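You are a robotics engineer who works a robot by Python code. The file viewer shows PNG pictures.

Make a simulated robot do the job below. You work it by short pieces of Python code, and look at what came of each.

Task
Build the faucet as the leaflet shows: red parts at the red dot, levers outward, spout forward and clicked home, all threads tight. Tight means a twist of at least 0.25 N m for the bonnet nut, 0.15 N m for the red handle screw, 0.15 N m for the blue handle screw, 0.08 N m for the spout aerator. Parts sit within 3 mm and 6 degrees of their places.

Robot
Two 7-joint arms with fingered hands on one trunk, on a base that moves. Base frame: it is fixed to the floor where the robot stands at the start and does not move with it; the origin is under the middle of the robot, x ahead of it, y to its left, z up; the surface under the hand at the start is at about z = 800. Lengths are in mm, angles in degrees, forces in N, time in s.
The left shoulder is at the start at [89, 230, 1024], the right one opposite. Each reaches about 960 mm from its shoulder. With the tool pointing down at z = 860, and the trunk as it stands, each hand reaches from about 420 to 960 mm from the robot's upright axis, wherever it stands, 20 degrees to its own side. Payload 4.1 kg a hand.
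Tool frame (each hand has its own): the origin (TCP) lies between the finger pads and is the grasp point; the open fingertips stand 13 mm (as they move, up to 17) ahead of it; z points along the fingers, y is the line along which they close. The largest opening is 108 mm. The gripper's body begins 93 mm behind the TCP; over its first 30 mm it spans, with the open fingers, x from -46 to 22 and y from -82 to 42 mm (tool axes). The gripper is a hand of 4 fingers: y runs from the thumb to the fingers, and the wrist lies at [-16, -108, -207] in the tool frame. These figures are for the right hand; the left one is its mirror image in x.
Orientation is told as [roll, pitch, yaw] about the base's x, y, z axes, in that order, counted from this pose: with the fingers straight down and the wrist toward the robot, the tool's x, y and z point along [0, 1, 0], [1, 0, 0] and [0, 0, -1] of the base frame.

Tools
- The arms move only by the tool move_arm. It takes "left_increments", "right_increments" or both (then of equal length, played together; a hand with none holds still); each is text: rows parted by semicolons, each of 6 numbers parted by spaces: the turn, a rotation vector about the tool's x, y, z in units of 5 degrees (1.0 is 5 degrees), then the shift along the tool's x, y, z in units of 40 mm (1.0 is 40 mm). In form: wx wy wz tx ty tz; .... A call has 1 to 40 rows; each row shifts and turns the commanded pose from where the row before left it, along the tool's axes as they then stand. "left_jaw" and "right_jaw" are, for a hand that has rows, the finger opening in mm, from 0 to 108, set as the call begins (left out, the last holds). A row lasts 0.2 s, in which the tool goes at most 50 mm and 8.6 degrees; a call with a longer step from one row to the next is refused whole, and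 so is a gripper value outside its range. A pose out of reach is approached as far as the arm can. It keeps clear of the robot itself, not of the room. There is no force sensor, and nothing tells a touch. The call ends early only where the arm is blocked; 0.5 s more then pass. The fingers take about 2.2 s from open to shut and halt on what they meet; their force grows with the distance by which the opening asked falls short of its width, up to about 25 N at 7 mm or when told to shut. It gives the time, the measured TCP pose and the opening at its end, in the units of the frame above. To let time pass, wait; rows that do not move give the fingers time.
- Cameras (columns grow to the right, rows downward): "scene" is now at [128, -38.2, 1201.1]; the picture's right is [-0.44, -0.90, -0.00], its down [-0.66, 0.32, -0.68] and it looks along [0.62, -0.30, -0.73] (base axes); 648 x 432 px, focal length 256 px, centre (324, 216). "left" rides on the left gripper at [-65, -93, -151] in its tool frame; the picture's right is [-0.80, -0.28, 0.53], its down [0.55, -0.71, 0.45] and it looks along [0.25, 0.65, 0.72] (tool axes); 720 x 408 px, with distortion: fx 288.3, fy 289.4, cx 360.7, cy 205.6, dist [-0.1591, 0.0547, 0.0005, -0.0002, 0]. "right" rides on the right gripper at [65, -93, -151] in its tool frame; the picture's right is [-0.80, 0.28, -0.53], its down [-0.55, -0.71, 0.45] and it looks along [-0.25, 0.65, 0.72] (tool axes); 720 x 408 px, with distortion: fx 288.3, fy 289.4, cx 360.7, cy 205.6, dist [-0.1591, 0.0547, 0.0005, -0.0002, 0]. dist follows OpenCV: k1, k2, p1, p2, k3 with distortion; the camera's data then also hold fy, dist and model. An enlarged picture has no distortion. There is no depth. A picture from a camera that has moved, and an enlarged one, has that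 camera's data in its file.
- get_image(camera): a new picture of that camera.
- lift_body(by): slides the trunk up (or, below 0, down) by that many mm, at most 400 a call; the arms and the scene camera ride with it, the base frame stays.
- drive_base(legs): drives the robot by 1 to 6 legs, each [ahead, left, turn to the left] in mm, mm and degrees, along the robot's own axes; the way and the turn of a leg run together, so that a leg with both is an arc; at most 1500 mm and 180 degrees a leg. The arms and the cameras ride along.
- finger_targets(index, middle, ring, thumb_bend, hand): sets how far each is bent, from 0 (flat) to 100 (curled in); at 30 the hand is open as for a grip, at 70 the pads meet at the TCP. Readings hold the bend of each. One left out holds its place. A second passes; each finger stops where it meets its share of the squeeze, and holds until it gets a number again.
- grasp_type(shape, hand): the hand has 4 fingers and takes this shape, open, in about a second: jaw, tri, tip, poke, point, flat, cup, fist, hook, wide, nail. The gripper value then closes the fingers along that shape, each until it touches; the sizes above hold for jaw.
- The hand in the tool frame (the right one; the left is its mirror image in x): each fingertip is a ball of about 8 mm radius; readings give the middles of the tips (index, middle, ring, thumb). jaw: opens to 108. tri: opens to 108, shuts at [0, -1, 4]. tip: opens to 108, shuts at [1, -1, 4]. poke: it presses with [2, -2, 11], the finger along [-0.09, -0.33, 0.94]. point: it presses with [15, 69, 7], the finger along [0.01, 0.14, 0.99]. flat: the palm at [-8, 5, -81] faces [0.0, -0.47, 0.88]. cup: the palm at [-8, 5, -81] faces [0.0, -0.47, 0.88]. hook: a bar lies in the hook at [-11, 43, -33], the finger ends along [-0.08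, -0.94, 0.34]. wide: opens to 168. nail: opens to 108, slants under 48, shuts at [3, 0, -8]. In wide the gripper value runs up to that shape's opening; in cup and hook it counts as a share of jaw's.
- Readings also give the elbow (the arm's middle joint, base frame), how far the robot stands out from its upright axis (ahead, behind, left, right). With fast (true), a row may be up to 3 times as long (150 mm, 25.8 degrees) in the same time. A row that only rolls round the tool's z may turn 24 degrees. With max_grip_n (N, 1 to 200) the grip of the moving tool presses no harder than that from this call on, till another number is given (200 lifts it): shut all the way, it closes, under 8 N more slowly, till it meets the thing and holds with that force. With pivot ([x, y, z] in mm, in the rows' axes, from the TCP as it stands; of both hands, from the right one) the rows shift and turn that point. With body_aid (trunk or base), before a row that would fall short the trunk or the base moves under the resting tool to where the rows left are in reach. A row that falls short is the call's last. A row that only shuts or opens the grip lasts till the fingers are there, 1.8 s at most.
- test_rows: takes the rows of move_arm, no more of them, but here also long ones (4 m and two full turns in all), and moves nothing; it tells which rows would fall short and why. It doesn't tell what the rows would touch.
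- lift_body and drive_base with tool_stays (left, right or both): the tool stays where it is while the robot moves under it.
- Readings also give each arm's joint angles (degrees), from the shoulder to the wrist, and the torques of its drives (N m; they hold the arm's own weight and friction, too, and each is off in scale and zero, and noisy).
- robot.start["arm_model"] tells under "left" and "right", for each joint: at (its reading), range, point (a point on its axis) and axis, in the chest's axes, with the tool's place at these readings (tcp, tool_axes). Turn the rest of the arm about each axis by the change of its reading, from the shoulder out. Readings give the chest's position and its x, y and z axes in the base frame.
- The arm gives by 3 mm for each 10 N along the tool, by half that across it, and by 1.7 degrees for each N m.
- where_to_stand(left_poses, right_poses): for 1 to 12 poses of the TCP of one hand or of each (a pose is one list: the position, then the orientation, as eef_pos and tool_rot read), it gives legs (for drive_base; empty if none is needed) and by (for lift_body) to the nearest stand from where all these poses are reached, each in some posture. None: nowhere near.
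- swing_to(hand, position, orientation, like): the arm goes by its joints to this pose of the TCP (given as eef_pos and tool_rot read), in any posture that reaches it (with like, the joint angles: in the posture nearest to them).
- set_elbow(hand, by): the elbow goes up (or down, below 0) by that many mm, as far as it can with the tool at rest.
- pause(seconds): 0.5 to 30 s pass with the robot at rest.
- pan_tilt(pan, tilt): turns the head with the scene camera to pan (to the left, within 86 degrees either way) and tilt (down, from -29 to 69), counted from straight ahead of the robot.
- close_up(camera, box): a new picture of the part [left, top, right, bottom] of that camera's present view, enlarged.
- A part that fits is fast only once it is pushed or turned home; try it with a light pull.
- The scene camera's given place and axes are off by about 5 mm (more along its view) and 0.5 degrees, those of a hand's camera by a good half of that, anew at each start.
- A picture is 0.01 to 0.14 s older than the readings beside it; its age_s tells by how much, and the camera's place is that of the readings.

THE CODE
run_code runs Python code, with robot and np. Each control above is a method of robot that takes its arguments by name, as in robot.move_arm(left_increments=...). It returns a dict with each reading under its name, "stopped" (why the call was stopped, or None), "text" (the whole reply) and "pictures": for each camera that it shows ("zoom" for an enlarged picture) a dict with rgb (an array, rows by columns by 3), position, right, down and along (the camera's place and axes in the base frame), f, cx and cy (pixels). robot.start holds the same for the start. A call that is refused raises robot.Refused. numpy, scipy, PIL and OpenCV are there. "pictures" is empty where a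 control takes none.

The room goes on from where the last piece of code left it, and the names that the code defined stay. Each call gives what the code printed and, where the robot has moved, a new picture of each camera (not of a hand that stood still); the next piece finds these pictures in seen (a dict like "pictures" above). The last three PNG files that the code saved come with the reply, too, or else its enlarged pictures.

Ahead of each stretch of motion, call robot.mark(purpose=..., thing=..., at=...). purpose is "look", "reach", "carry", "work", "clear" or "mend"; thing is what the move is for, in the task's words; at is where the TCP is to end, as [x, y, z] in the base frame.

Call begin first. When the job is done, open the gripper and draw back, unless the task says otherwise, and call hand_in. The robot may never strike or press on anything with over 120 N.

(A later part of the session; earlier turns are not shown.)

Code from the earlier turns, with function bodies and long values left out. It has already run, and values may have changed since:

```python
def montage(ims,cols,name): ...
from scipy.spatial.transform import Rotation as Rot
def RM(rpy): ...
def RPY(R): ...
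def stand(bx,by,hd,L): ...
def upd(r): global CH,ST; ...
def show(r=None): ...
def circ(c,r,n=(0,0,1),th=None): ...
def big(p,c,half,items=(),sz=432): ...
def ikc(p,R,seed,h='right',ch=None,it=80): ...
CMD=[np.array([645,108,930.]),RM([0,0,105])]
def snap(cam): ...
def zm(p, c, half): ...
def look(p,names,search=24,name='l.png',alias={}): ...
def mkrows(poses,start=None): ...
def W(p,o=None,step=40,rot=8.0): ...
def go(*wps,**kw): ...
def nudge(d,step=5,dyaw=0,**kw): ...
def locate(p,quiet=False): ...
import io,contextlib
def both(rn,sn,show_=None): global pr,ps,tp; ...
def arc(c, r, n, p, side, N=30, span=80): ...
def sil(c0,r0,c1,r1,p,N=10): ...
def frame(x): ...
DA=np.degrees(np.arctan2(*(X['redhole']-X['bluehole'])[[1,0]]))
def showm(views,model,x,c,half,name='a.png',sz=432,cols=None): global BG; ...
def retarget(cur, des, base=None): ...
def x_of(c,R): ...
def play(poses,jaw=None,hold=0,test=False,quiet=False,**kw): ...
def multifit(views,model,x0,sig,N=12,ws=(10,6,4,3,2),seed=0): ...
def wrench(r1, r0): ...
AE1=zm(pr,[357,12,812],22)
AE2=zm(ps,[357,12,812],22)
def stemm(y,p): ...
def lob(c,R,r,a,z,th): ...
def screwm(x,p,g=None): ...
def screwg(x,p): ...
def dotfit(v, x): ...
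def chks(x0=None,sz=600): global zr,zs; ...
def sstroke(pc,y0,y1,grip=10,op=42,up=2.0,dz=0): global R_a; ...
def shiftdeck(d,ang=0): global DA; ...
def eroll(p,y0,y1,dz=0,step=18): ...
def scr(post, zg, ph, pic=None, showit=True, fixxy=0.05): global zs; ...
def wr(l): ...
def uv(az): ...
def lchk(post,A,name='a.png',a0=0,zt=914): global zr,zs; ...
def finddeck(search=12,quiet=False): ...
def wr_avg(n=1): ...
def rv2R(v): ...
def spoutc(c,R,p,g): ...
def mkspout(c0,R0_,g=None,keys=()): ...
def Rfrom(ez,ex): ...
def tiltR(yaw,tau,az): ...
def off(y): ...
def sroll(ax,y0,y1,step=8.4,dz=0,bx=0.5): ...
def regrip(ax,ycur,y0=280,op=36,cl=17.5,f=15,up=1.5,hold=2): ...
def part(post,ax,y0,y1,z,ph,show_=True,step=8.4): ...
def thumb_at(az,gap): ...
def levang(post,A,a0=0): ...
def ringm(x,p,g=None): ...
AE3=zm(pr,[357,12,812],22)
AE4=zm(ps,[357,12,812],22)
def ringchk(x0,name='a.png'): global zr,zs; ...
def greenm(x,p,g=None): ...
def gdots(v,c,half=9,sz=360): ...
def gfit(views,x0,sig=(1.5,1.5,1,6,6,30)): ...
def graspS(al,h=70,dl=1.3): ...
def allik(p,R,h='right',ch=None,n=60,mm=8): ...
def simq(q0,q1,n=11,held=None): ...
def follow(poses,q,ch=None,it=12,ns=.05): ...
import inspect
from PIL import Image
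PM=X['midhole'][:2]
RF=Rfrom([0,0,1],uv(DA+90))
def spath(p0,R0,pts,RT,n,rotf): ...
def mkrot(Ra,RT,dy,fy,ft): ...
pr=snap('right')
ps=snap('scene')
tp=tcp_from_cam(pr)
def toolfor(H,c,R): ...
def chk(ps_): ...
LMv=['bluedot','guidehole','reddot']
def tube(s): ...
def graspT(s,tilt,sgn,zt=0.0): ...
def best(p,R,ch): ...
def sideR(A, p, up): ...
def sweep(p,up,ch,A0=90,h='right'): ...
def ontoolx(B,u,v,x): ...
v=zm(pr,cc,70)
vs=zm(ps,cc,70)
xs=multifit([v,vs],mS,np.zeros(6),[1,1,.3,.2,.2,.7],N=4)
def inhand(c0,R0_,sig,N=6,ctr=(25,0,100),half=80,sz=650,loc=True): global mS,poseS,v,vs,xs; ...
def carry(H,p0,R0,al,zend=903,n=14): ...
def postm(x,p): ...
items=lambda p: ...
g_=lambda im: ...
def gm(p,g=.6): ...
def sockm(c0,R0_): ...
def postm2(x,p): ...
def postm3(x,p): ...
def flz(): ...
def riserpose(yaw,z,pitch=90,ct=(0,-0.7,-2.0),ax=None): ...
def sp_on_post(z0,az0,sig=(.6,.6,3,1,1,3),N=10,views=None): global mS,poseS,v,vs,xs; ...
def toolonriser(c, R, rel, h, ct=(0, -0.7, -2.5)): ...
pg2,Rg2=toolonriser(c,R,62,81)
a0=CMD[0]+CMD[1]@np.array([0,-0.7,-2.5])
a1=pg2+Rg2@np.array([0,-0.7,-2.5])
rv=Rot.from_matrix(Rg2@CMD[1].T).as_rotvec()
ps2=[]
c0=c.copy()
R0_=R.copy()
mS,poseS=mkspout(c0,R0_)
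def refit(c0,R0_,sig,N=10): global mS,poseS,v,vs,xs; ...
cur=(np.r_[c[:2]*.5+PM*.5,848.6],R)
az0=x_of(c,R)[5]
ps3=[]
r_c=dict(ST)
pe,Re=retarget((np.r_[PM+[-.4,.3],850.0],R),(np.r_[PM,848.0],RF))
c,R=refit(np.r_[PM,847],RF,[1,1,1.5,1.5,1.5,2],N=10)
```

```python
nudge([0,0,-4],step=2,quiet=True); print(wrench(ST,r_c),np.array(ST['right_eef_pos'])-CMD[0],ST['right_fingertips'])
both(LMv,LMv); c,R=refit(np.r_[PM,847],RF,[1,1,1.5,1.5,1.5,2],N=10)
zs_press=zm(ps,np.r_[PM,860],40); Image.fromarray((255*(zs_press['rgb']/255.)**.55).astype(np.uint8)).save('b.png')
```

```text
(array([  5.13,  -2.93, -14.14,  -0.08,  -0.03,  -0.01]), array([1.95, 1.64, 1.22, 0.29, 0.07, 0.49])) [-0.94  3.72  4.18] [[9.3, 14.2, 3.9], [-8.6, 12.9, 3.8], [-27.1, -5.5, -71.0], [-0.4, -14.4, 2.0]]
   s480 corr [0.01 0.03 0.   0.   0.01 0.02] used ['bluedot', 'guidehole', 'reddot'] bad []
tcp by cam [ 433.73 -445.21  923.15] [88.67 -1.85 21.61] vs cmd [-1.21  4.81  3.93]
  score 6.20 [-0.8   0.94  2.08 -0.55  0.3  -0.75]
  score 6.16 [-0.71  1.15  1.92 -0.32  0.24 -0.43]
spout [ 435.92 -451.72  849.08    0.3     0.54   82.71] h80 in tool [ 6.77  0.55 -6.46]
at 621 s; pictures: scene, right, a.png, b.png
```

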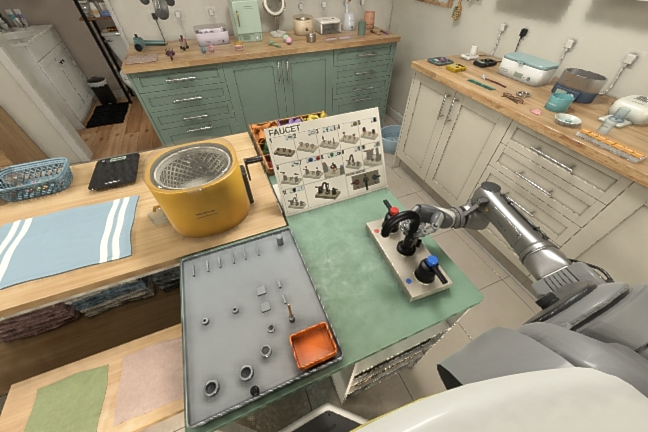

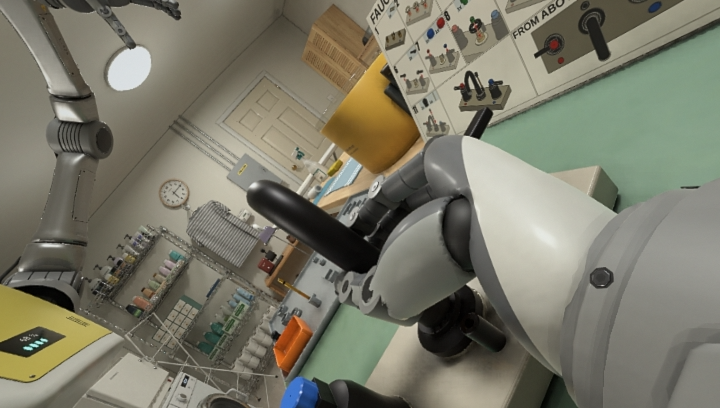

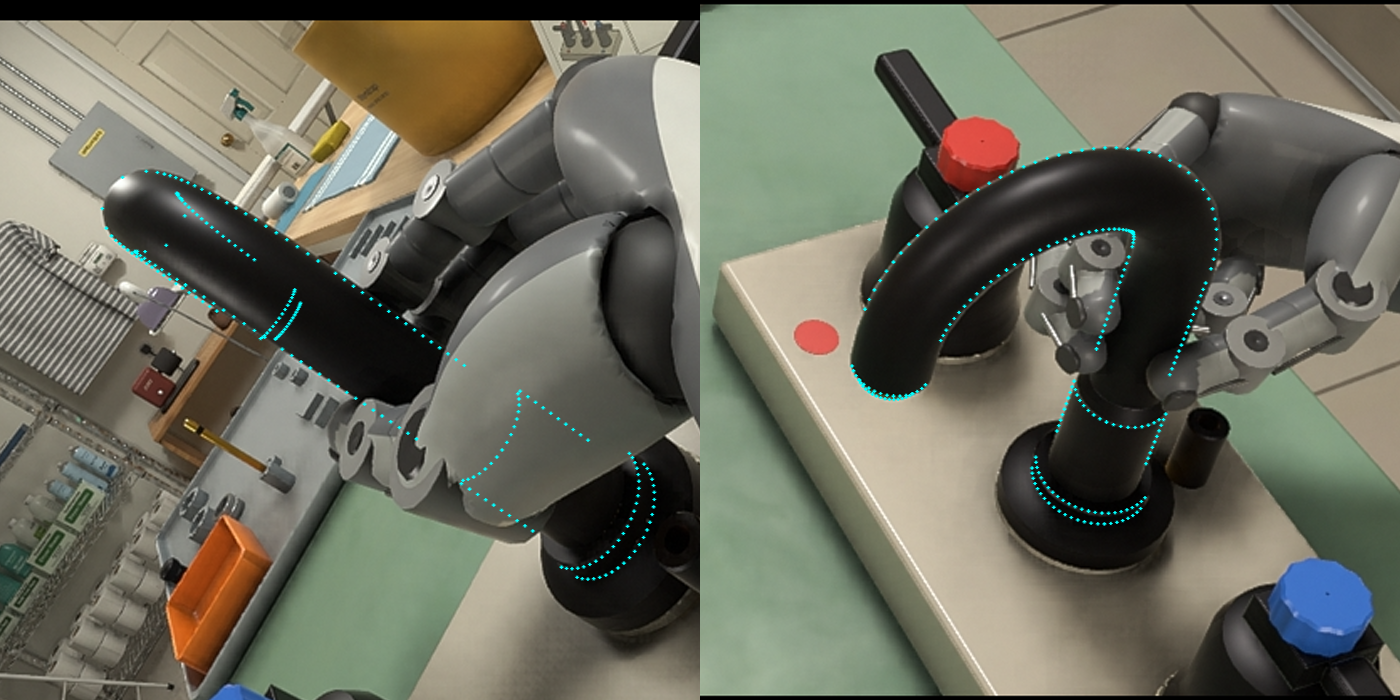

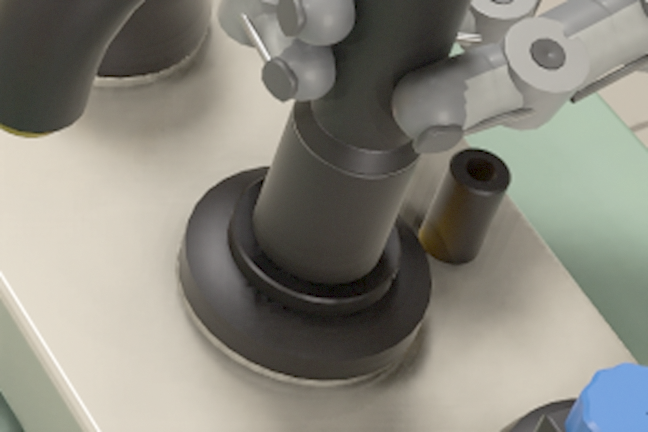

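```python
def scene_spout():
    ps_=snap('scene')
    with contextlib.redirect_stdout(io.StringIO()): look(ps_,LMv,name=None,search=9); locate(ps_)
    m,pose=mkspout(np.r_[PM,847],RF); cc=np.r_[PM,847]+RF@[35,0,80]; w=zm(ps_,cc,105)
    with contextlib.redirect_stdout(io.StringIO()): x=multifit([w],m,np.zeros(6),[.15,.15,2,1.5,1.5,2],N=8)
    c,R=pose(x); print('scene: spout',x_of(c,R)); showm([w],m,x,cc,105,sz=700); return c,R
scene_spout()
go(W(CMD[0]+[-0.5,2.5,8.5],None,step=3),quiet=True); print(wrench(ST,r_c),np.array(ST['right_eef_pos'])-CMD[0],ST['right_fingertips'])
c,R=scene_spout()
```

```text
scene: spout [ 436.63 -452.67  847.98   -0.13    0.52   82.35]
(array([ 2.86, -4.59,  4.44,  0.34, -0.13,  0.49]), array([1.95, 1.61, 1.21, 0.29, 0.07, 0.48])) [-1.64  1.42 -2.32] [[9.3, 14.2, 3.9], [-10.3, 13.2, 4.2], [-27.1, -5.5, -71.0], [0.1, -13.9, 2.7]]
scene: spout [ 436.58 -452.71  848.06   -0.17    0.55   82.2 ]
at 622 s; pictures: scene, a.png
```

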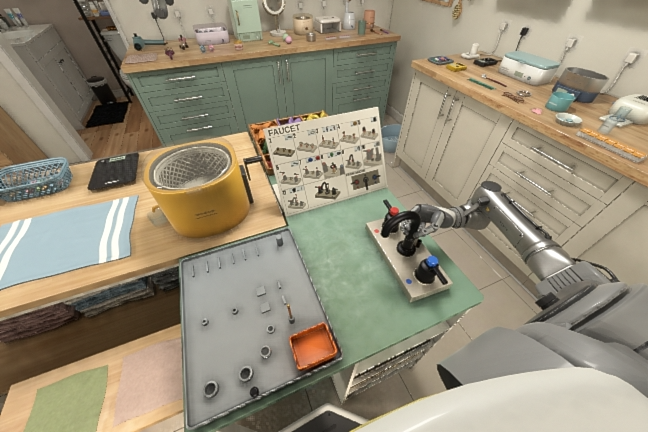

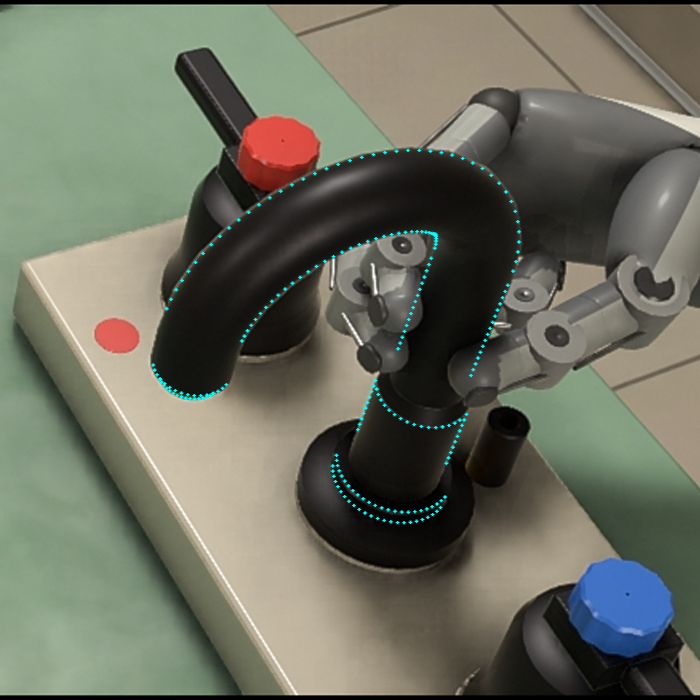

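```python
both(LMv,LMv)
print('tube in tool',tp[1].T@(np.r_[PM,tp[0][2]]-tp[0]))
Rg3=RM([90,0,21.7]); pg3=np.r_[PM,847+70]-Rg3@np.array([0,-0.5,1.5])+[0.5,-0.5,0]
print(CMD[0],pg3)
p0=CMD[0].copy()
play([(p0+[0,1,-2],CMD[1]),(pg3,Rg3)],jaw=33,quiet=True)
both(LMv,LMv); print('tube in tool',tp[1].T@(np.r_[PM,tp[0][2]]-tp[0]),ST['right_opening'])
c,R=scene_spout(); r_d=dict(ST)
zz=zm(pr,np.r_[PM,850],35); Image.fromarray((255*(zz['rgb']/255.)**.5).astype(np.uint8)).save('b.png')
```

```text
s484 corr [ 0.02 -0.04 -0.04 -0.    0.01  0.01] used ['bluedot', 'guidehole', 'reddot'] bad []
tcp by cam [ 432.29 -445.39  925.64] [88.74 -1.37 21.87] vs cmd [-2.15  2.13 -2.08]
tube in tool [-0.22  1.4  -8.4 ]
[ 434.44 -447.52  927.72] [ 438.24 -454.37  917.  ]
   r485 corr [ 0.74 -0.98 -0.97  0.    0.03 -0.01] used ['guidehole'] bad []
   s486 corr [ 0.03  0.02 -0.01  0.   -0.    0.  ] used ['bluedot', 'guidehole', 'reddot'] bad []
tcp by cam [ 437.28 -455.56  915.94] [90.39 -0.11 21.86] vs cmd [-0.96 -1.19 -1.06]
tube in tool [-0.02  0.56  2.89] 24.6
scene: spout [ 436.67 -452.68  848.13   -0.05    0.59   82.47]
at 623 s; pictures: scene, right, a.png, b.png
```

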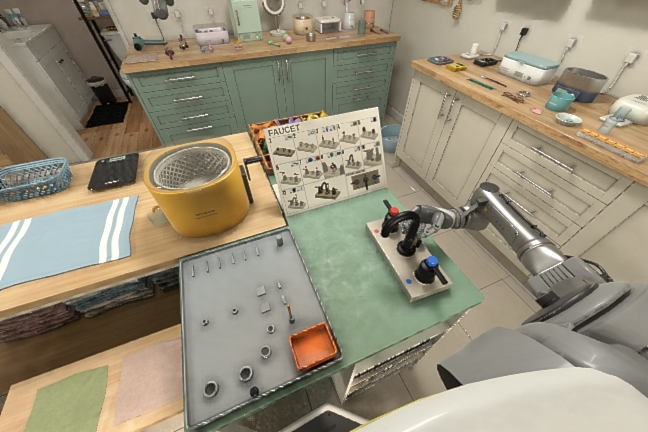

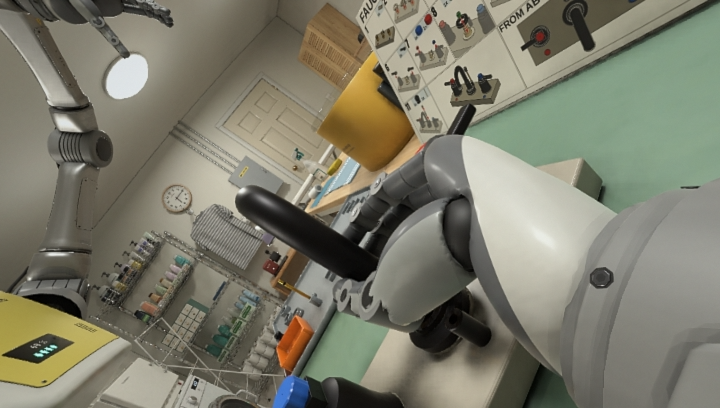

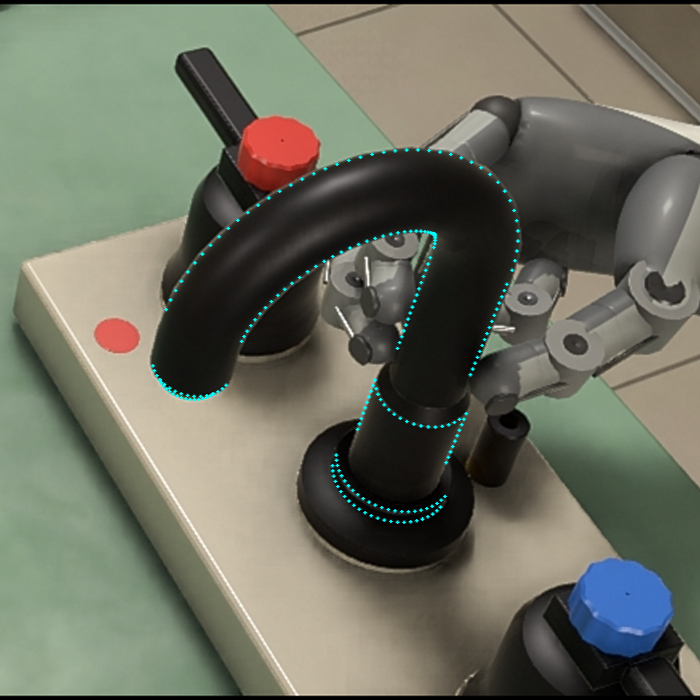

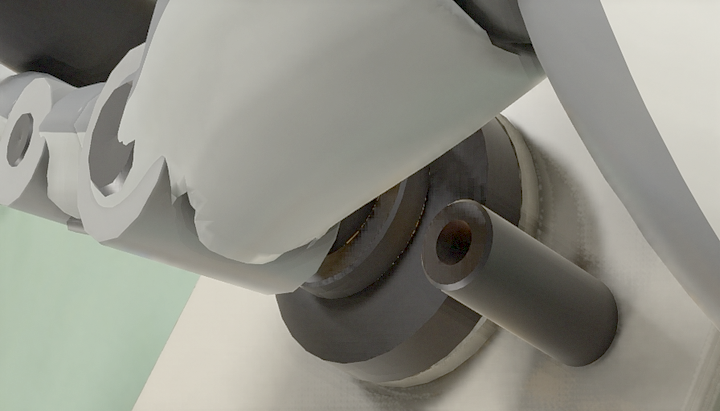

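```python
go(W(CMD[0]+CMD[1]@np.array([0,0.3,1.0]),None),jaw=0,max_grip_n=25,hold=1,quiet=True); print(ST['right_opening'],ST['right_fingertips'])
r_d=dict(ST)
nudge([0,0,-9],step=3,quiet=True); print(wrench(ST,r_d)[0],np.array(ST['right_eef_pos'])-CMD[0],ST['right_fingertips'])
both(LMv,LMv); print('tube in tool',tp[1].T@(np.r_[PM,tp[0][2]]-tp[0]),ST['right_opening'],'h',tp[0][2]-847)
c,R=scene_spout()
zz=zm(pr,np.r_[PM,850],35); Image.fromarray((255*(zz['rgb']/255.)**.5).astype(np.uint8)).save('b.png')
```

```text
20.0 [[9.8, 17.3, 5.2], [-9.5, 16.5, 5.0], [-27.2, -8.0, -59.6], [-0.5, -19.4, 3.3]]
[  6.44  -1.29 -23.45   0.12  -0.21   0.49] [-2.45  0.63  7.7 ] [[9.6, 16.5, 4.7], [-9.0, 16.9, 3.8], [-27.4, -6.2, -69.6], [0.0, -15.8, 2.4]]
   s489 corr [-0.02  0.01 -0.    0.    0.01  0.01] used ['bluedot', 'guidehole', 'reddot'] bad []
tcp by cam [ 437.39 -451.54  915.52] [90.33 -0.47 21.78] vs cmd [-0.76  1.79  7.52]
tube in tool [ 0.01 -1.04 -0.8 ] 16.7 h 68.52142855111754
scene: spout [ 436.63 -452.7   847.86    0.01    0.5    82.53]
at 625 s; pictures: scene, right, a.png, b.png
```

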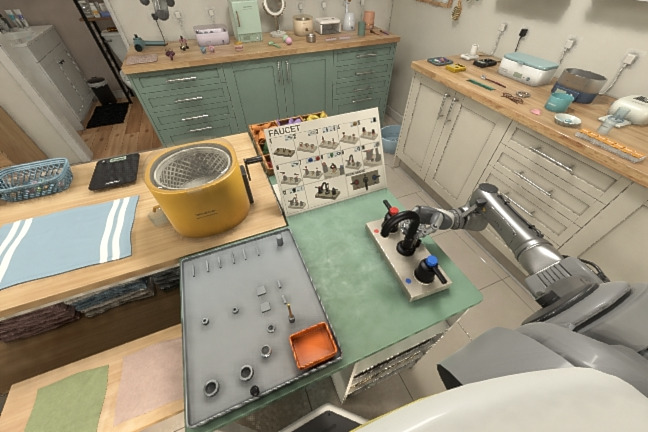

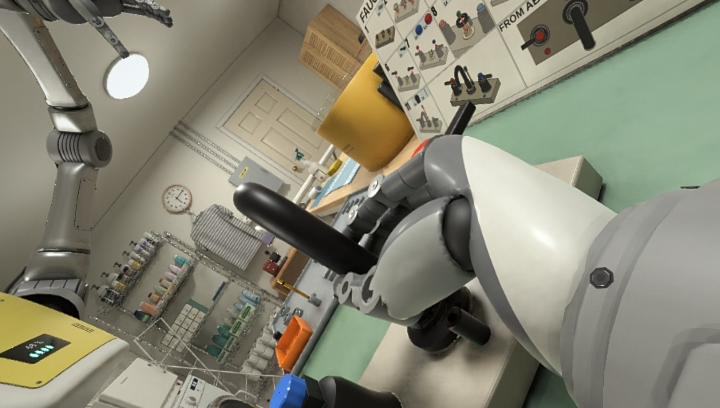

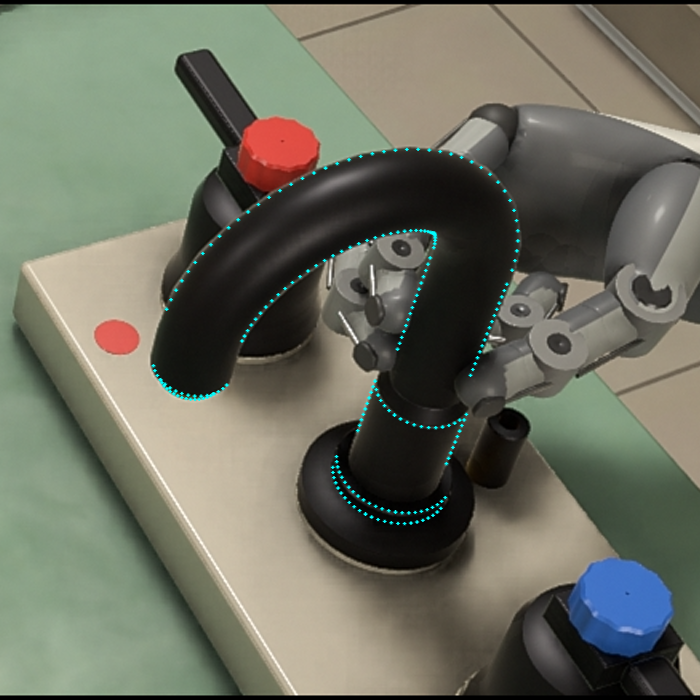

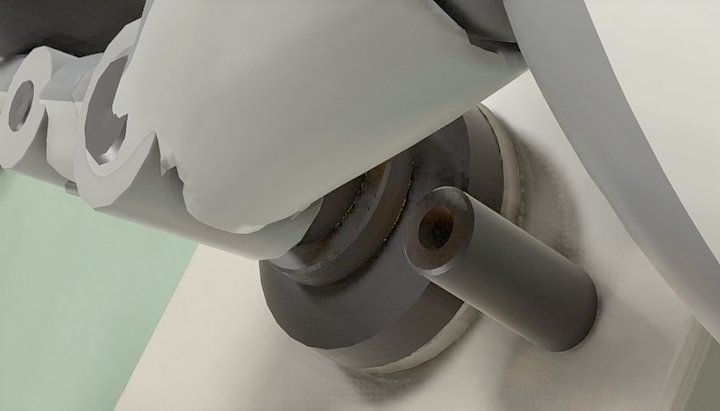

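```python
nudge([0,0,-5],step=2.5,quiet=True); print(wrench(ST,r_d)[0],np.array(ST['right_eef_pos'])-CMD[0],ST['right_fingertips'])
c,R=scene_spout()
zn=np.array(ST['right_eef_pos'])[2]
go(W(np.r_[CMD[0][:2]+[0,1.5],zn+4.5],None,step=5),quiet=True); print(wrench(ST,r_d)[0],np.array(ST['right_eef_pos'])-CMD[0],ST['right_fingertips'])
c,R=scene_spout(); print(finddeck())
```

```text
[  8.25   0.16 -28.47  -0.19  -0.04  -0.04] [-1.55  1.83  9.8 ] [[9.6, 16.5, 4.7], [-9.0, 16.9, 3.8], [-26.5, -3.4, -71.1], [0.0, -15.8, 2.4]]
scene: spout [ 436.63 -452.7   848.02   -0.17    0.57   82.29]
[ 2.57 -1.32  9.43  0.09 -0.03 -0.47] [-2.15  0.33 -2.9 ] [[9.2, 15.4, 3.9], [-9.0, 16.9, 3.8], [-26.5, -3.4, -71.1], [-0.9, -17.5, 3.2]]
scene: spout [ 436.59 -452.71  847.94   -0.13    0.53   82.27]
deck moved [0.08 0.01] turn 0.05 n 3 res 0.03
(array([0.08, 0.01]), np.float64(0.049867947498661316))
at 627 s; pictures: scene, a.png
```

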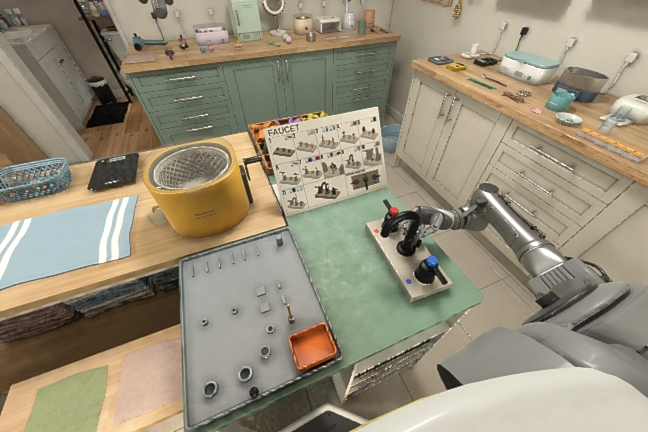

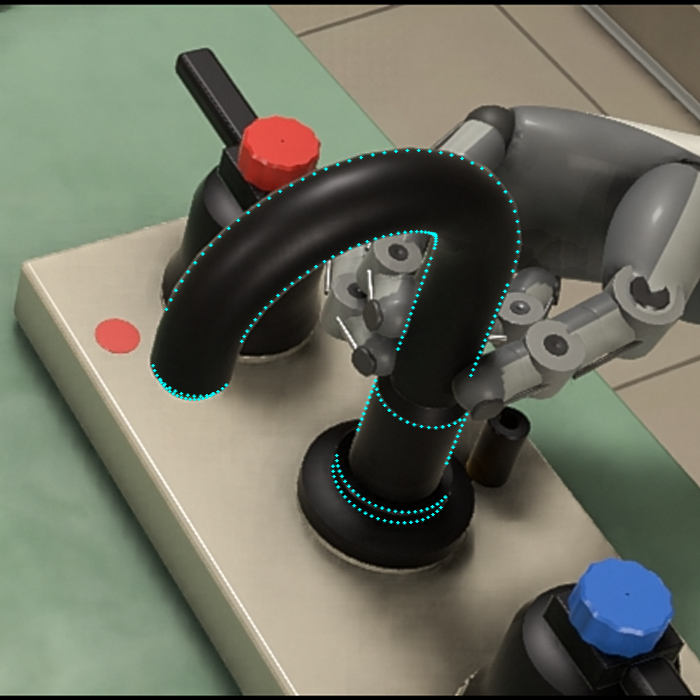

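```python
both(LMv,LMv)
AE5=zm(ps,np.array([357,12,812.]),28); KN5=zm(ps,np.array([292,59,812.]),28); RD5=zm(ps,np.array([397.3,-68.6,850.]),60)
AE6=zm(pr,np.array([357,12,812.]),28)
vv=[AE1,AE2,AE3,AE4,AE5,AE6]
BG=[big(p,np.array([357,12,812.]),22,[],sz=420) for p in vv]
for p in vv: print(p['position'].round(0),p.get('cam'))
montage([b['img'] for b in BG],3,'a.png')
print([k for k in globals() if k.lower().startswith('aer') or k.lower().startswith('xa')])
```

```text
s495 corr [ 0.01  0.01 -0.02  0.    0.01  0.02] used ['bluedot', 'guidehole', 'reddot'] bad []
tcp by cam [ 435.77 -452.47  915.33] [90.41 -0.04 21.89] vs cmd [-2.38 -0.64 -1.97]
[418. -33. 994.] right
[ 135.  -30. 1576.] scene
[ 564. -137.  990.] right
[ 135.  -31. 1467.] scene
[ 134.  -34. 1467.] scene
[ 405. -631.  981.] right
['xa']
at 627 s; pictures: a.png
```

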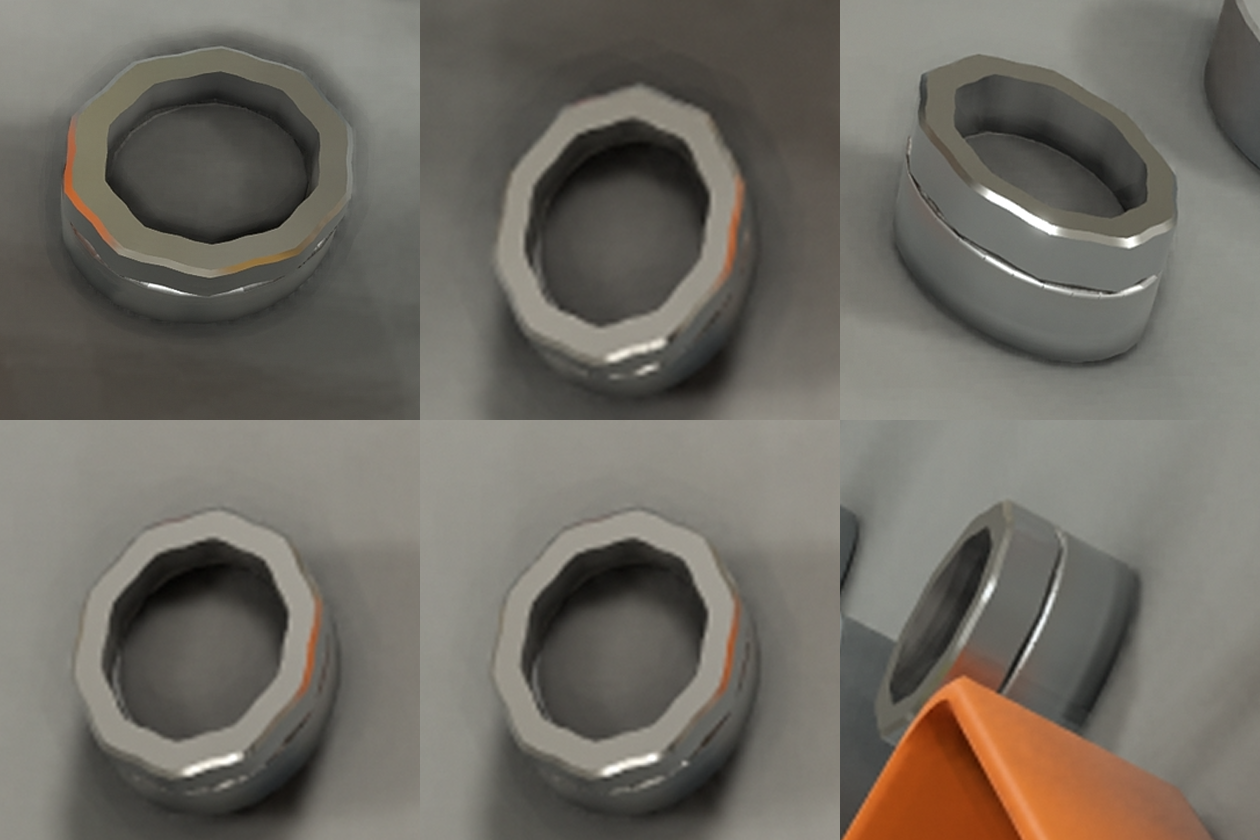

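```python
AP=dict(ro=13.2,ri=9.7,h=15.,hs=8.5,rb=13.0)
def aerc(c,R,p,g):
    ez=R[:,2]; top=c+g['h']*ez; above=(p['position']-top)@ez>0; L=[]
    if above:
        L+=[arc(top,g['ro'],ez,p,-1,24,80),circ(top,g['ri'],ez,np.linspace(0,2*np.pi,36,endpoint=False)),arc(top,g['ro']-.3,ez,p,1,20,65)]
    else: L+=[arc(top,g['ro'],ez,p,1,20,70)]
    L+=[arc(c+.4*ez,g['rb'],ez,p,1,20,70),arc(c+g['hs']*ez,g['rb'],ez,p,1,20,65)]
    L+=sil(c+1.5*ez,g['rb'],c+(g['h']-2)*ez,g['ro'],p,5)
    return L
def aerfit(x,p): return aerc(np.array([x[0],x[1],803.1]),np.eye(3),p,dict(ro=x[2],ri=x[3],h=x[4],hs=x[5],rb=x[6]))
V=[AE1,AE3,AE4,AE5]
xa=multifit(V,aerfit,[357,12,13.2,9.7,15,8.5,13],[1.5,1.5,.5,.5,1.5,1.5,.5],N=20)
showm([AE1,AE3,AE5,AE6],aerfit,xa,np.array([357,12,812.]),22,sz=420,cols=2)
```

```text
score 5.02 [354.82  13.02  12.24   9.19  14.34   7.9   12.9 ]
  score 4.96 [354.89  13.25  12.2    9.35  14.19   8.1   11.94]
at 627 s; pictures: a.png
```

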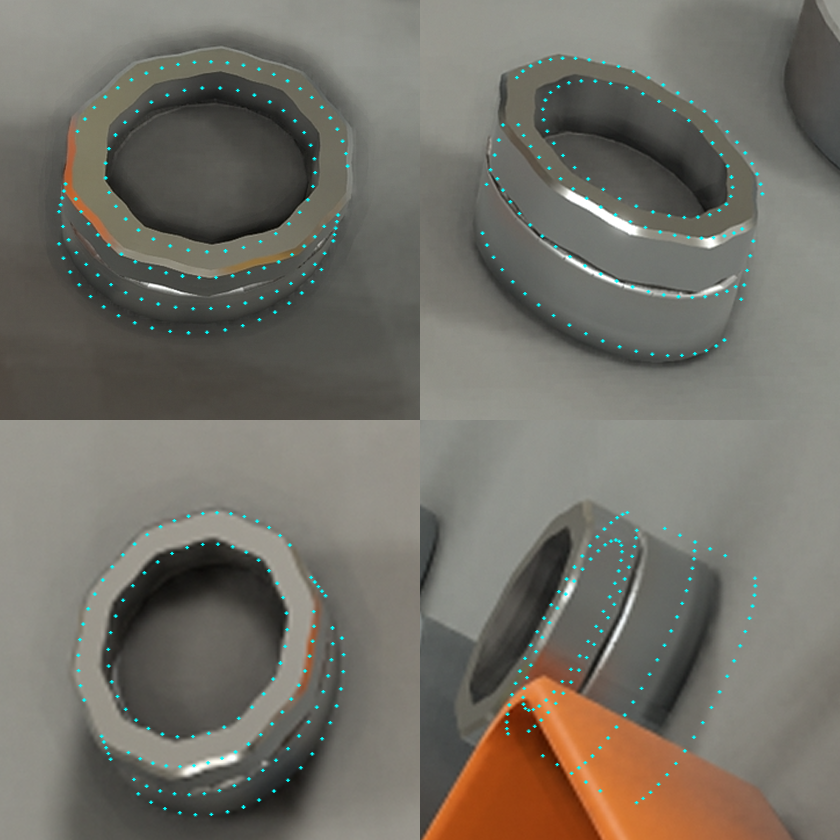

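```python
AEc=np.array([354.8,13.0,803.1]); AP=dict(ro=12.3,ri=9.2,h=14.2,hs=8.0,rb=12.0)
cSp=np.r_[PM,848.0]; RSp=Rfrom([0,0,1],uv(82.3))
TIP=cSp+RSp@np.array([89.3,0,89.0]); print('brass end',TIP)
qn=np.array(ST['right_joint angles'])
for A in (0,20,40,60):
    for p_ in (40,):
        print('pick A',A,p_,[(round(m),q.round(0).tolist(),e.round(0).tolist()) for q,m,e in allik(AEc+[0,0,13],sideR(A,p_,1),n=60,mm=8)][:4])
for L in (270,350,430):
  ch=stand(0,0,0,L)
  for p_ in (40,55,70):
    q=ikc(TIP,sideR(-15,p_,1),[50,75,-65,75,135,-95,-60],ch=ch)[0]
    As=list(range(-15,200,8)); o=follow([(TIP-[0,0,4],sideR(A,p_,1)) for A in As],q,ch=ch,it=20)
    print(L,p_,' '.join('%d:%d%s'%(A,m,'' if ok else 'x') for A,(qq,ok,m,e) in list(zip(As,o))[::2]))
```

```text
brass end [ 448.69 -364.17  937.  ]
pick A 0 40 [(45, [62.0, 35.0, -102.0, 87.0, -41.0, 43.0, 127.0], [417.0, -376.0, 1125.0]), (37, [51.0, 36.0, -77.0, 107.0, 106.0, -53.0, -16.0], [381.0, -397.0, 1079.0]), (29, [39.0, 30.0, -66.0, 83.0, -76.0, 68.0, 143.0], [336.0, -380.0, 1013.0])]
pick A 20 40 [(50, [61.0, 27.0, -95.0, 76.0, -51.0, 65.0, 122.0], [423.0, -324.0, 1101.0]), (44, [54.0, 28.0, -75.0, 97.0, 111.0, -71.0, -30.0], [401.0, -339.0, 1072.0])]
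pick A 40 40 [(40, [69.0, 18.0, -105.0, 68.0, -46.0, 75.0, 109.0], [446.0, -253.0, 1127.0]), (32, [59.0, 19.0, -80.0, 89.0, 114.0, -83.0, -43.0], [424.0, -277.0, 1086.0])]
pick A 60 40 [(28, [71.0, 9.0, -106.0, 62.0, -52.0, 87.0, 99.0], [443.0, -195.0, 1127.0]), (25, [67.0, 11.0, -88.0, 83.0, 118.0, -90.0, -56.0], [439.0, -213.0, 1113.0])]
270 40 -15:27 1:17 17:11 33:9 49:9 65:10 81:13 97:15 113:16 129:10 145:3 161:2x 177:2x 193:2x
270 55 -15:16 1:7 17:3 33:3 49:4 65:7 81:10 97:13 113:15 129:12 145:5 161:2x 177:2x 193:4
270 70 -15:4 1:2 17:2 33:2 49:2 65:3 81:6 97:10 113:12 129:8 145:2 161:2x 177:2 193:14
350 40 -15:28 1:19 17:14 33:12 49:12 65:14 81:16 97:17 113:18 129:18 145:13 161:9 177:8 193:10
350 55 -15:16 1:8 17:4 33:4 49:6 65:9 81:12 97:15 113:16 129:15 145:8 161:3 177:2 193:13
350 70 -15:2 1:2x 17:2x 33:2 49:2 65:4 81:7 97:10 113:12 129:8 145:2 161:2x 177:2x 193:13
430 40 -15:28 1:20 17:15 33:14 49:14 65:16 81:18 97:19 113:20 129:19 145:17 161:14 177:13 193:15
430 55 -15:14 1:6 17:3 33:3 49:6 65:10 81:13 97:15 113:16 129:15 145:10 161:6 177:6 193:16
430 70 -15:2x 1:2x 17:2x 33:2x 49:2x 65:5 81:8 97:10 113:11 129:10 145:4 161:2x 177:2x 193:13
at 627 s; pictures: none, as the robot has not moved
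```

```python
pb=CMD[0]+CMD[1]@np.array([0,0,-48.])+[0,0,8]
robot.mark(purpose='clear',thing='spout',at=pb.tolist())
p0=CMD[0].copy(); R0c=CMD[1].copy()
play([(p0+[0,0,-3.5],R0c),(p0+[0,0,-3.5]+R0c@[0,0,-2.],R0c),(p0+R0c@[0,0,-16.],R0c),(pb,R0c)],jaw=40,max_grip_n=25)
c,R=scene_spout()
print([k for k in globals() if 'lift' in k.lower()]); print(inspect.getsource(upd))
```

```text
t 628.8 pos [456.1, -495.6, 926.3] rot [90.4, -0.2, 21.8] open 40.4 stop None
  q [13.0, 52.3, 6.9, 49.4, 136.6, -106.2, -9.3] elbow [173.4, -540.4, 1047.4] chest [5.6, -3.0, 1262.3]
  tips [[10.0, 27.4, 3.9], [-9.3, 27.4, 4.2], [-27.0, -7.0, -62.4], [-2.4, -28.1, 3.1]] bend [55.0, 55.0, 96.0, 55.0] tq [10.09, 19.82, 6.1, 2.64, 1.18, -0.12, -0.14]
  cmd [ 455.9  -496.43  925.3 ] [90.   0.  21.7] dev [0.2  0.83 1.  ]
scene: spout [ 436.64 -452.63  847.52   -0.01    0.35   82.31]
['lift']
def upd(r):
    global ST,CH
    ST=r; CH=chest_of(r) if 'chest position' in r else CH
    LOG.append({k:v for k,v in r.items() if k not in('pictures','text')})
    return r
at 629 s; pictures: scene, right, a.png
```

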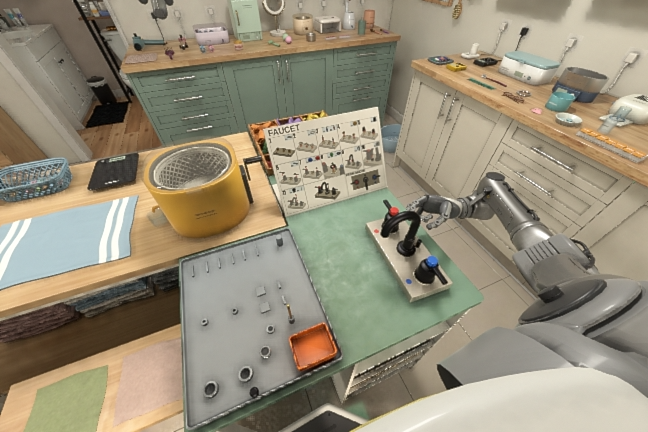

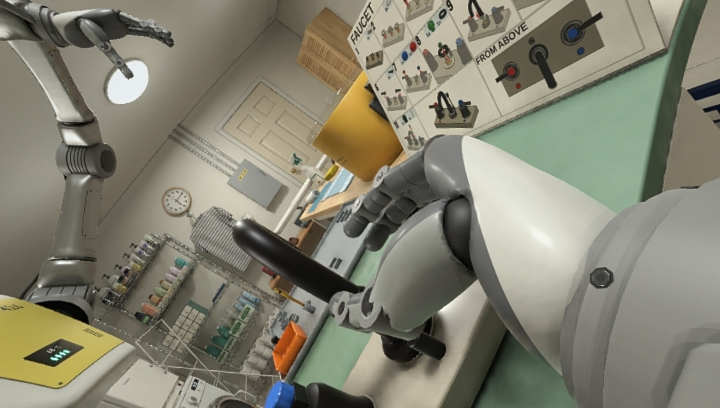

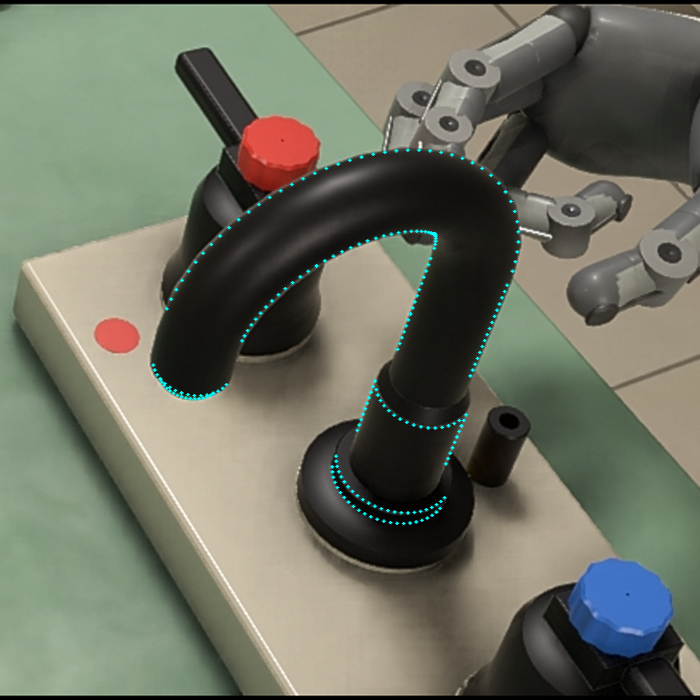

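```python
both(LMv,LMv); SPV1=zm(ps,cSp+RSp@[45,0,90],100); TIPV1=zm(ps,TIP+[0,0,10],30); SPH1=zm(pr,cSp+RSp@[20,0,100],90)
robot.mark(purpose='reach',thing='aerator',at=(AEc+[0,0,13]).tolist())
z0=ST['right_eef_pos'][2]
r=upd(robot.lift_body(by=140)); CMD[0]=CMD[0]+[0,0,140]; show(); print(np.array(ST['right_eef_pos'])-CMD[0])
r=upd(robot.grasp_type(shape='tip',hand='right')); show()
both(LMv,LMv)
Image.fromarray(pr['rgb']).resize((1440,816),Image.LANCZOS).save('a.png')
```

```text
s498 corr [ 0.08 -0.05 -0.05  0.   -0.   -0.  ] used ['bluedot', 'guidehole', 'reddot'] bad []
tcp by cam [ 454.01 -495.27  926.76] [90.34 -0.21 21.88] vs cmd [-1.89  1.16  1.46]
t 631.2 pos [457.0, -497.2, 1065.2] rot [90.4, -0.2, 21.8] open 41.5 stop None
  q [13.2, 52.9, 5.5, 49.2, 137.9, -105.8, -9.7] elbow [178.9, -540.9, 1189.5] chest [5.3, -4.1, 1401.4]
  tips [[10.0, 27.4, 3.9], [-9.3, 27.4, 4.2], [-27.2, -6.8, -59.2], [-2.0, -29.8, 3.1]] bend [55.0, 55.0, 95.0, 53.0] tq [9.18, 19.7, 6.17, 2.8, 1.36, -0.07, -0.06]
[ 1.1  -0.77 -0.1 ]
t 632.1 pos [456.5, -497.2, 1065.7] rot [90.4, -0.2, 21.9] open 102.5 stop None
  q [13.1, 53.0, 5.5, 49.4, 138.0, -105.7, -9.6] elbow [173.3, -542.1, 1185.4] chest [4.8, -4.1, 1401.4]
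  tips [[0.8, 60.4, 3.7], [-10.5, -2.7, -46.5], [-27.2, -6.8, -59.2], [-6.8, -60.5, 2.0]] bend [31.0, 91.0, 95.0, 30.0] tq [9.25, 19.43, 6.04, 2.83, 1.33, -0.08, -0.06]
   s500 corr [ 0.02 -0.    0.02  0.01  0.    0.  ] used ['bluedot', 'guidehole', 'reddot'] bad []
tcp by cam [ 456.34 -496.   1065.08] [90.34 -0.05 21.78] vs cmd [ 0.44  0.44 -0.22]
at 632 s; pictures: scene, right, left, a.png
```

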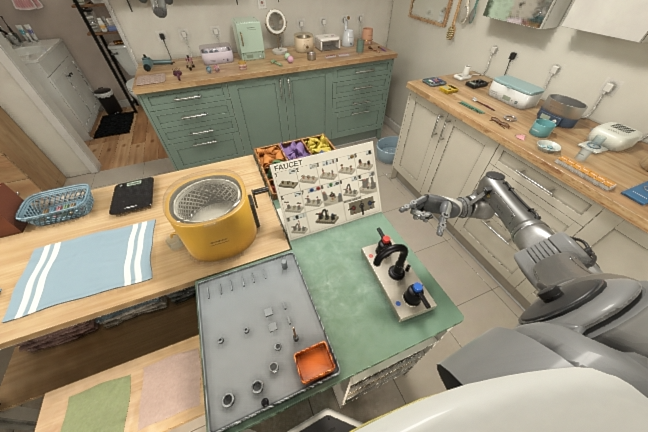

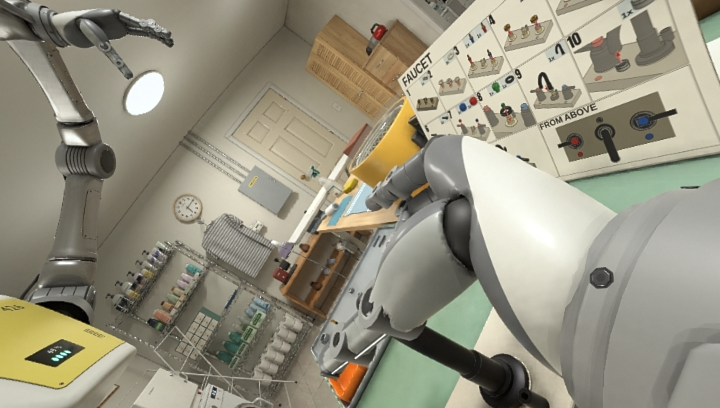

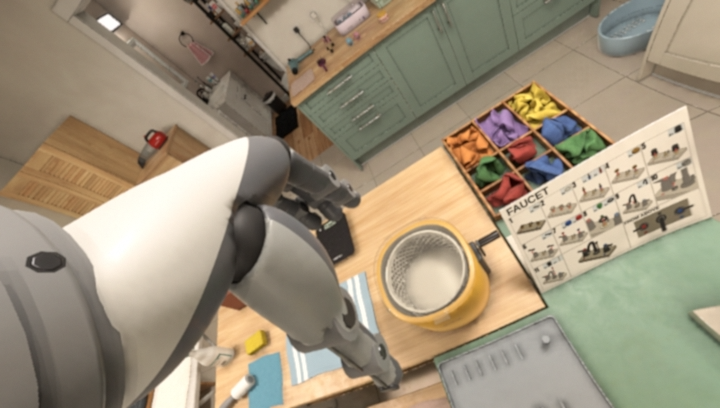

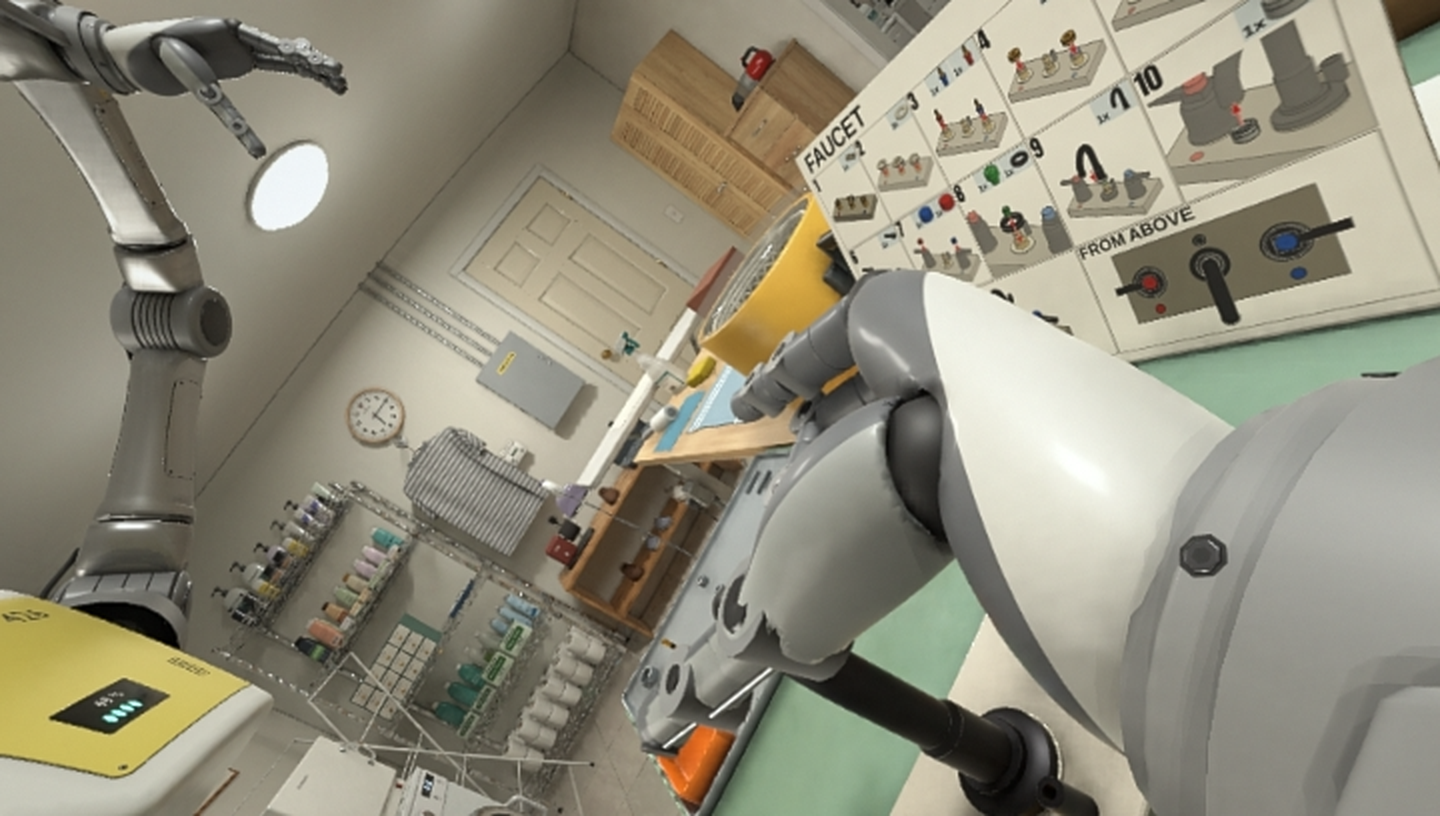

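```python
z=robot.close_up(camera='right',box=[560,0,700,100])['pictures']['zoom']; Image.fromarray(z['rgb']).save('a.png')
Ra=sideR(30,40,1); pka=AEc+[0,0,10.3]-Ra@np.array([0,0,3.7]); print(pka,RPY(Ra))
hva=pka+[0,0,20]-Ra@[0,0,22.]
def slerpAp(A0,p0,A1,p1,fa=(0,1),fp=(0,1)):
    return lambda s: sideR(A0+(A1-A0)*np.clip((s-fa[0])/(fa[1]-fa[0]),0,1),p0+(p1-p0)*np.clip((s-fp[0])/(fp[1]-fp[0]),0,1),1)
print(np.degrees(Rot.from_matrix(sideR(-68.3,90,1).T@CMD[1]).magnitude()))
ps_=spath(CMD[0],CMD[1],[np.array([488,-380,1068.]),np.array([450,-160,1010.]),np.array([405,-10,935.]),hva],Ra,18,slerpAp(-68.3,90,30,40,(0.05,.92),(0,.6)))
chk(ps_)
for (p,R_),(q,ok,m,e) in zip(ps_,follow(ps_,np.array(ST['right_joint angles']),it=20)): print(p.round(0),RPY(R_).round(0),q.round(0),ok,round(m),e.round(0))
r=robot.test_rows(right_increments=mkrows(ps_)); print(r['text'])
```

```text
[356.86  14.19 816.23] [ 40.   0. 120.]
9.080911641669518e-15
max step 47.1 max rot 7.8
[ 462. -481. 1066.] [85.  0. 22.] [  12.   52.    7.   56.  134. -102.   -9.] True 13 [ 169. -543. 1183.]
[ 471. -460. 1067.] [81.  0. 29.] [  15.   52.    5.   59.  130. -103.  -10.] True 12 [ 186. -539. 1185.]
[ 480. -433. 1068.] [76.  0. 35.] [  17.   52.    1.   63.  128. -103.  -11.] True 12 [ 202. -535. 1188.]
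[ 487. -401. 1068.] [71.  0. 41.] [  20.   52.   -4.   68.  126. -102.  -13.] True 13 [ 216. -531. 1191.]
[ 488. -365. 1068.] [67.  0. 47.] [  22.   52.   -9.   74.  124. -100.  -14.] True 15 [ 225. -528. 1193.]
[ 484. -326. 1063.] [62.  0. 54.] [ 23.  51. -14.  80. 122. -97. -15.] True 18 [ 235. -523. 1193.]
[ 478. -284. 1053.] [58.  0. 60.] [ 25.  50. -19.  87. 120. -94. -16.] True 21 [ 245. -516. 1191.]
[ 469. -241. 1039.] [53.  0. 66.] [ 27.  49. -25.  92. 116. -91. -17.] True 24 [ 258. -505. 1187.]
[ 459. -198. 1024.] [48.  0. 73.] [ 29.  46. -31.  96. 112. -88. -19.] True 27 [ 272. -490. 1182.]
[ 449. -156. 1009.] [44.  0. 79.] [ 32.  44. -37. 100. 108. -85. -20.] True 30 [ 289. -472. 1178.]
[ 439. -113.  993.] [40.  0. 85.] [ 35.  40. -43. 101. 104. -83. -21.] True 32 [ 308. -448. 1172.]
[429. -71. 976.] [40.  0. 91.] [ 38.  35. -49.  98. 102. -83. -24.] True 32 [ 331. -412. 1166.]
[417. -36. 958.] [40.  0. 98.] [ 41.  30. -55.  93. 102. -83. -27.] True 32 [ 350. -376. 1163.]
[406. -12. 938.] [ 40.   0. 104.] [ 44.  25. -59.  89. 102. -84. -31.] True 31 [ 363. -343. 1161.]
[395.   2. 915.] [ 40.   0. 110.] [ 46.  21. -64.  83. 102. -84. -37.] True 31 [ 371. -313. 1160.]
[385.  12. 890.] [ 40.   0. 116.] [ 47.  17. -68.  77. 103. -86. -43.] True 29 [ 376. -282. 1158.]
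[376.  18. 869.] [ 40.   0. 120.] [ 48.  14. -71.  73. 102. -86. -47.] True 29 [ 376. -261. 1155.]
[369.  21. 853.] [ 40.   0. 120.] [ 47.  12. -73.  71. 102. -84. -49.] True 31 [ 372. -254. 1151.]
every row is in reach
right fingertips at the last pose, as now bent (base frame): [[338.0, 73.0, 853.0], [404.0, 38.0, 884.0], [425.0, 45.0, 883.0], [404.0, -28.0, 849.0]]
at 632 s; pictures: scene, a.png
```

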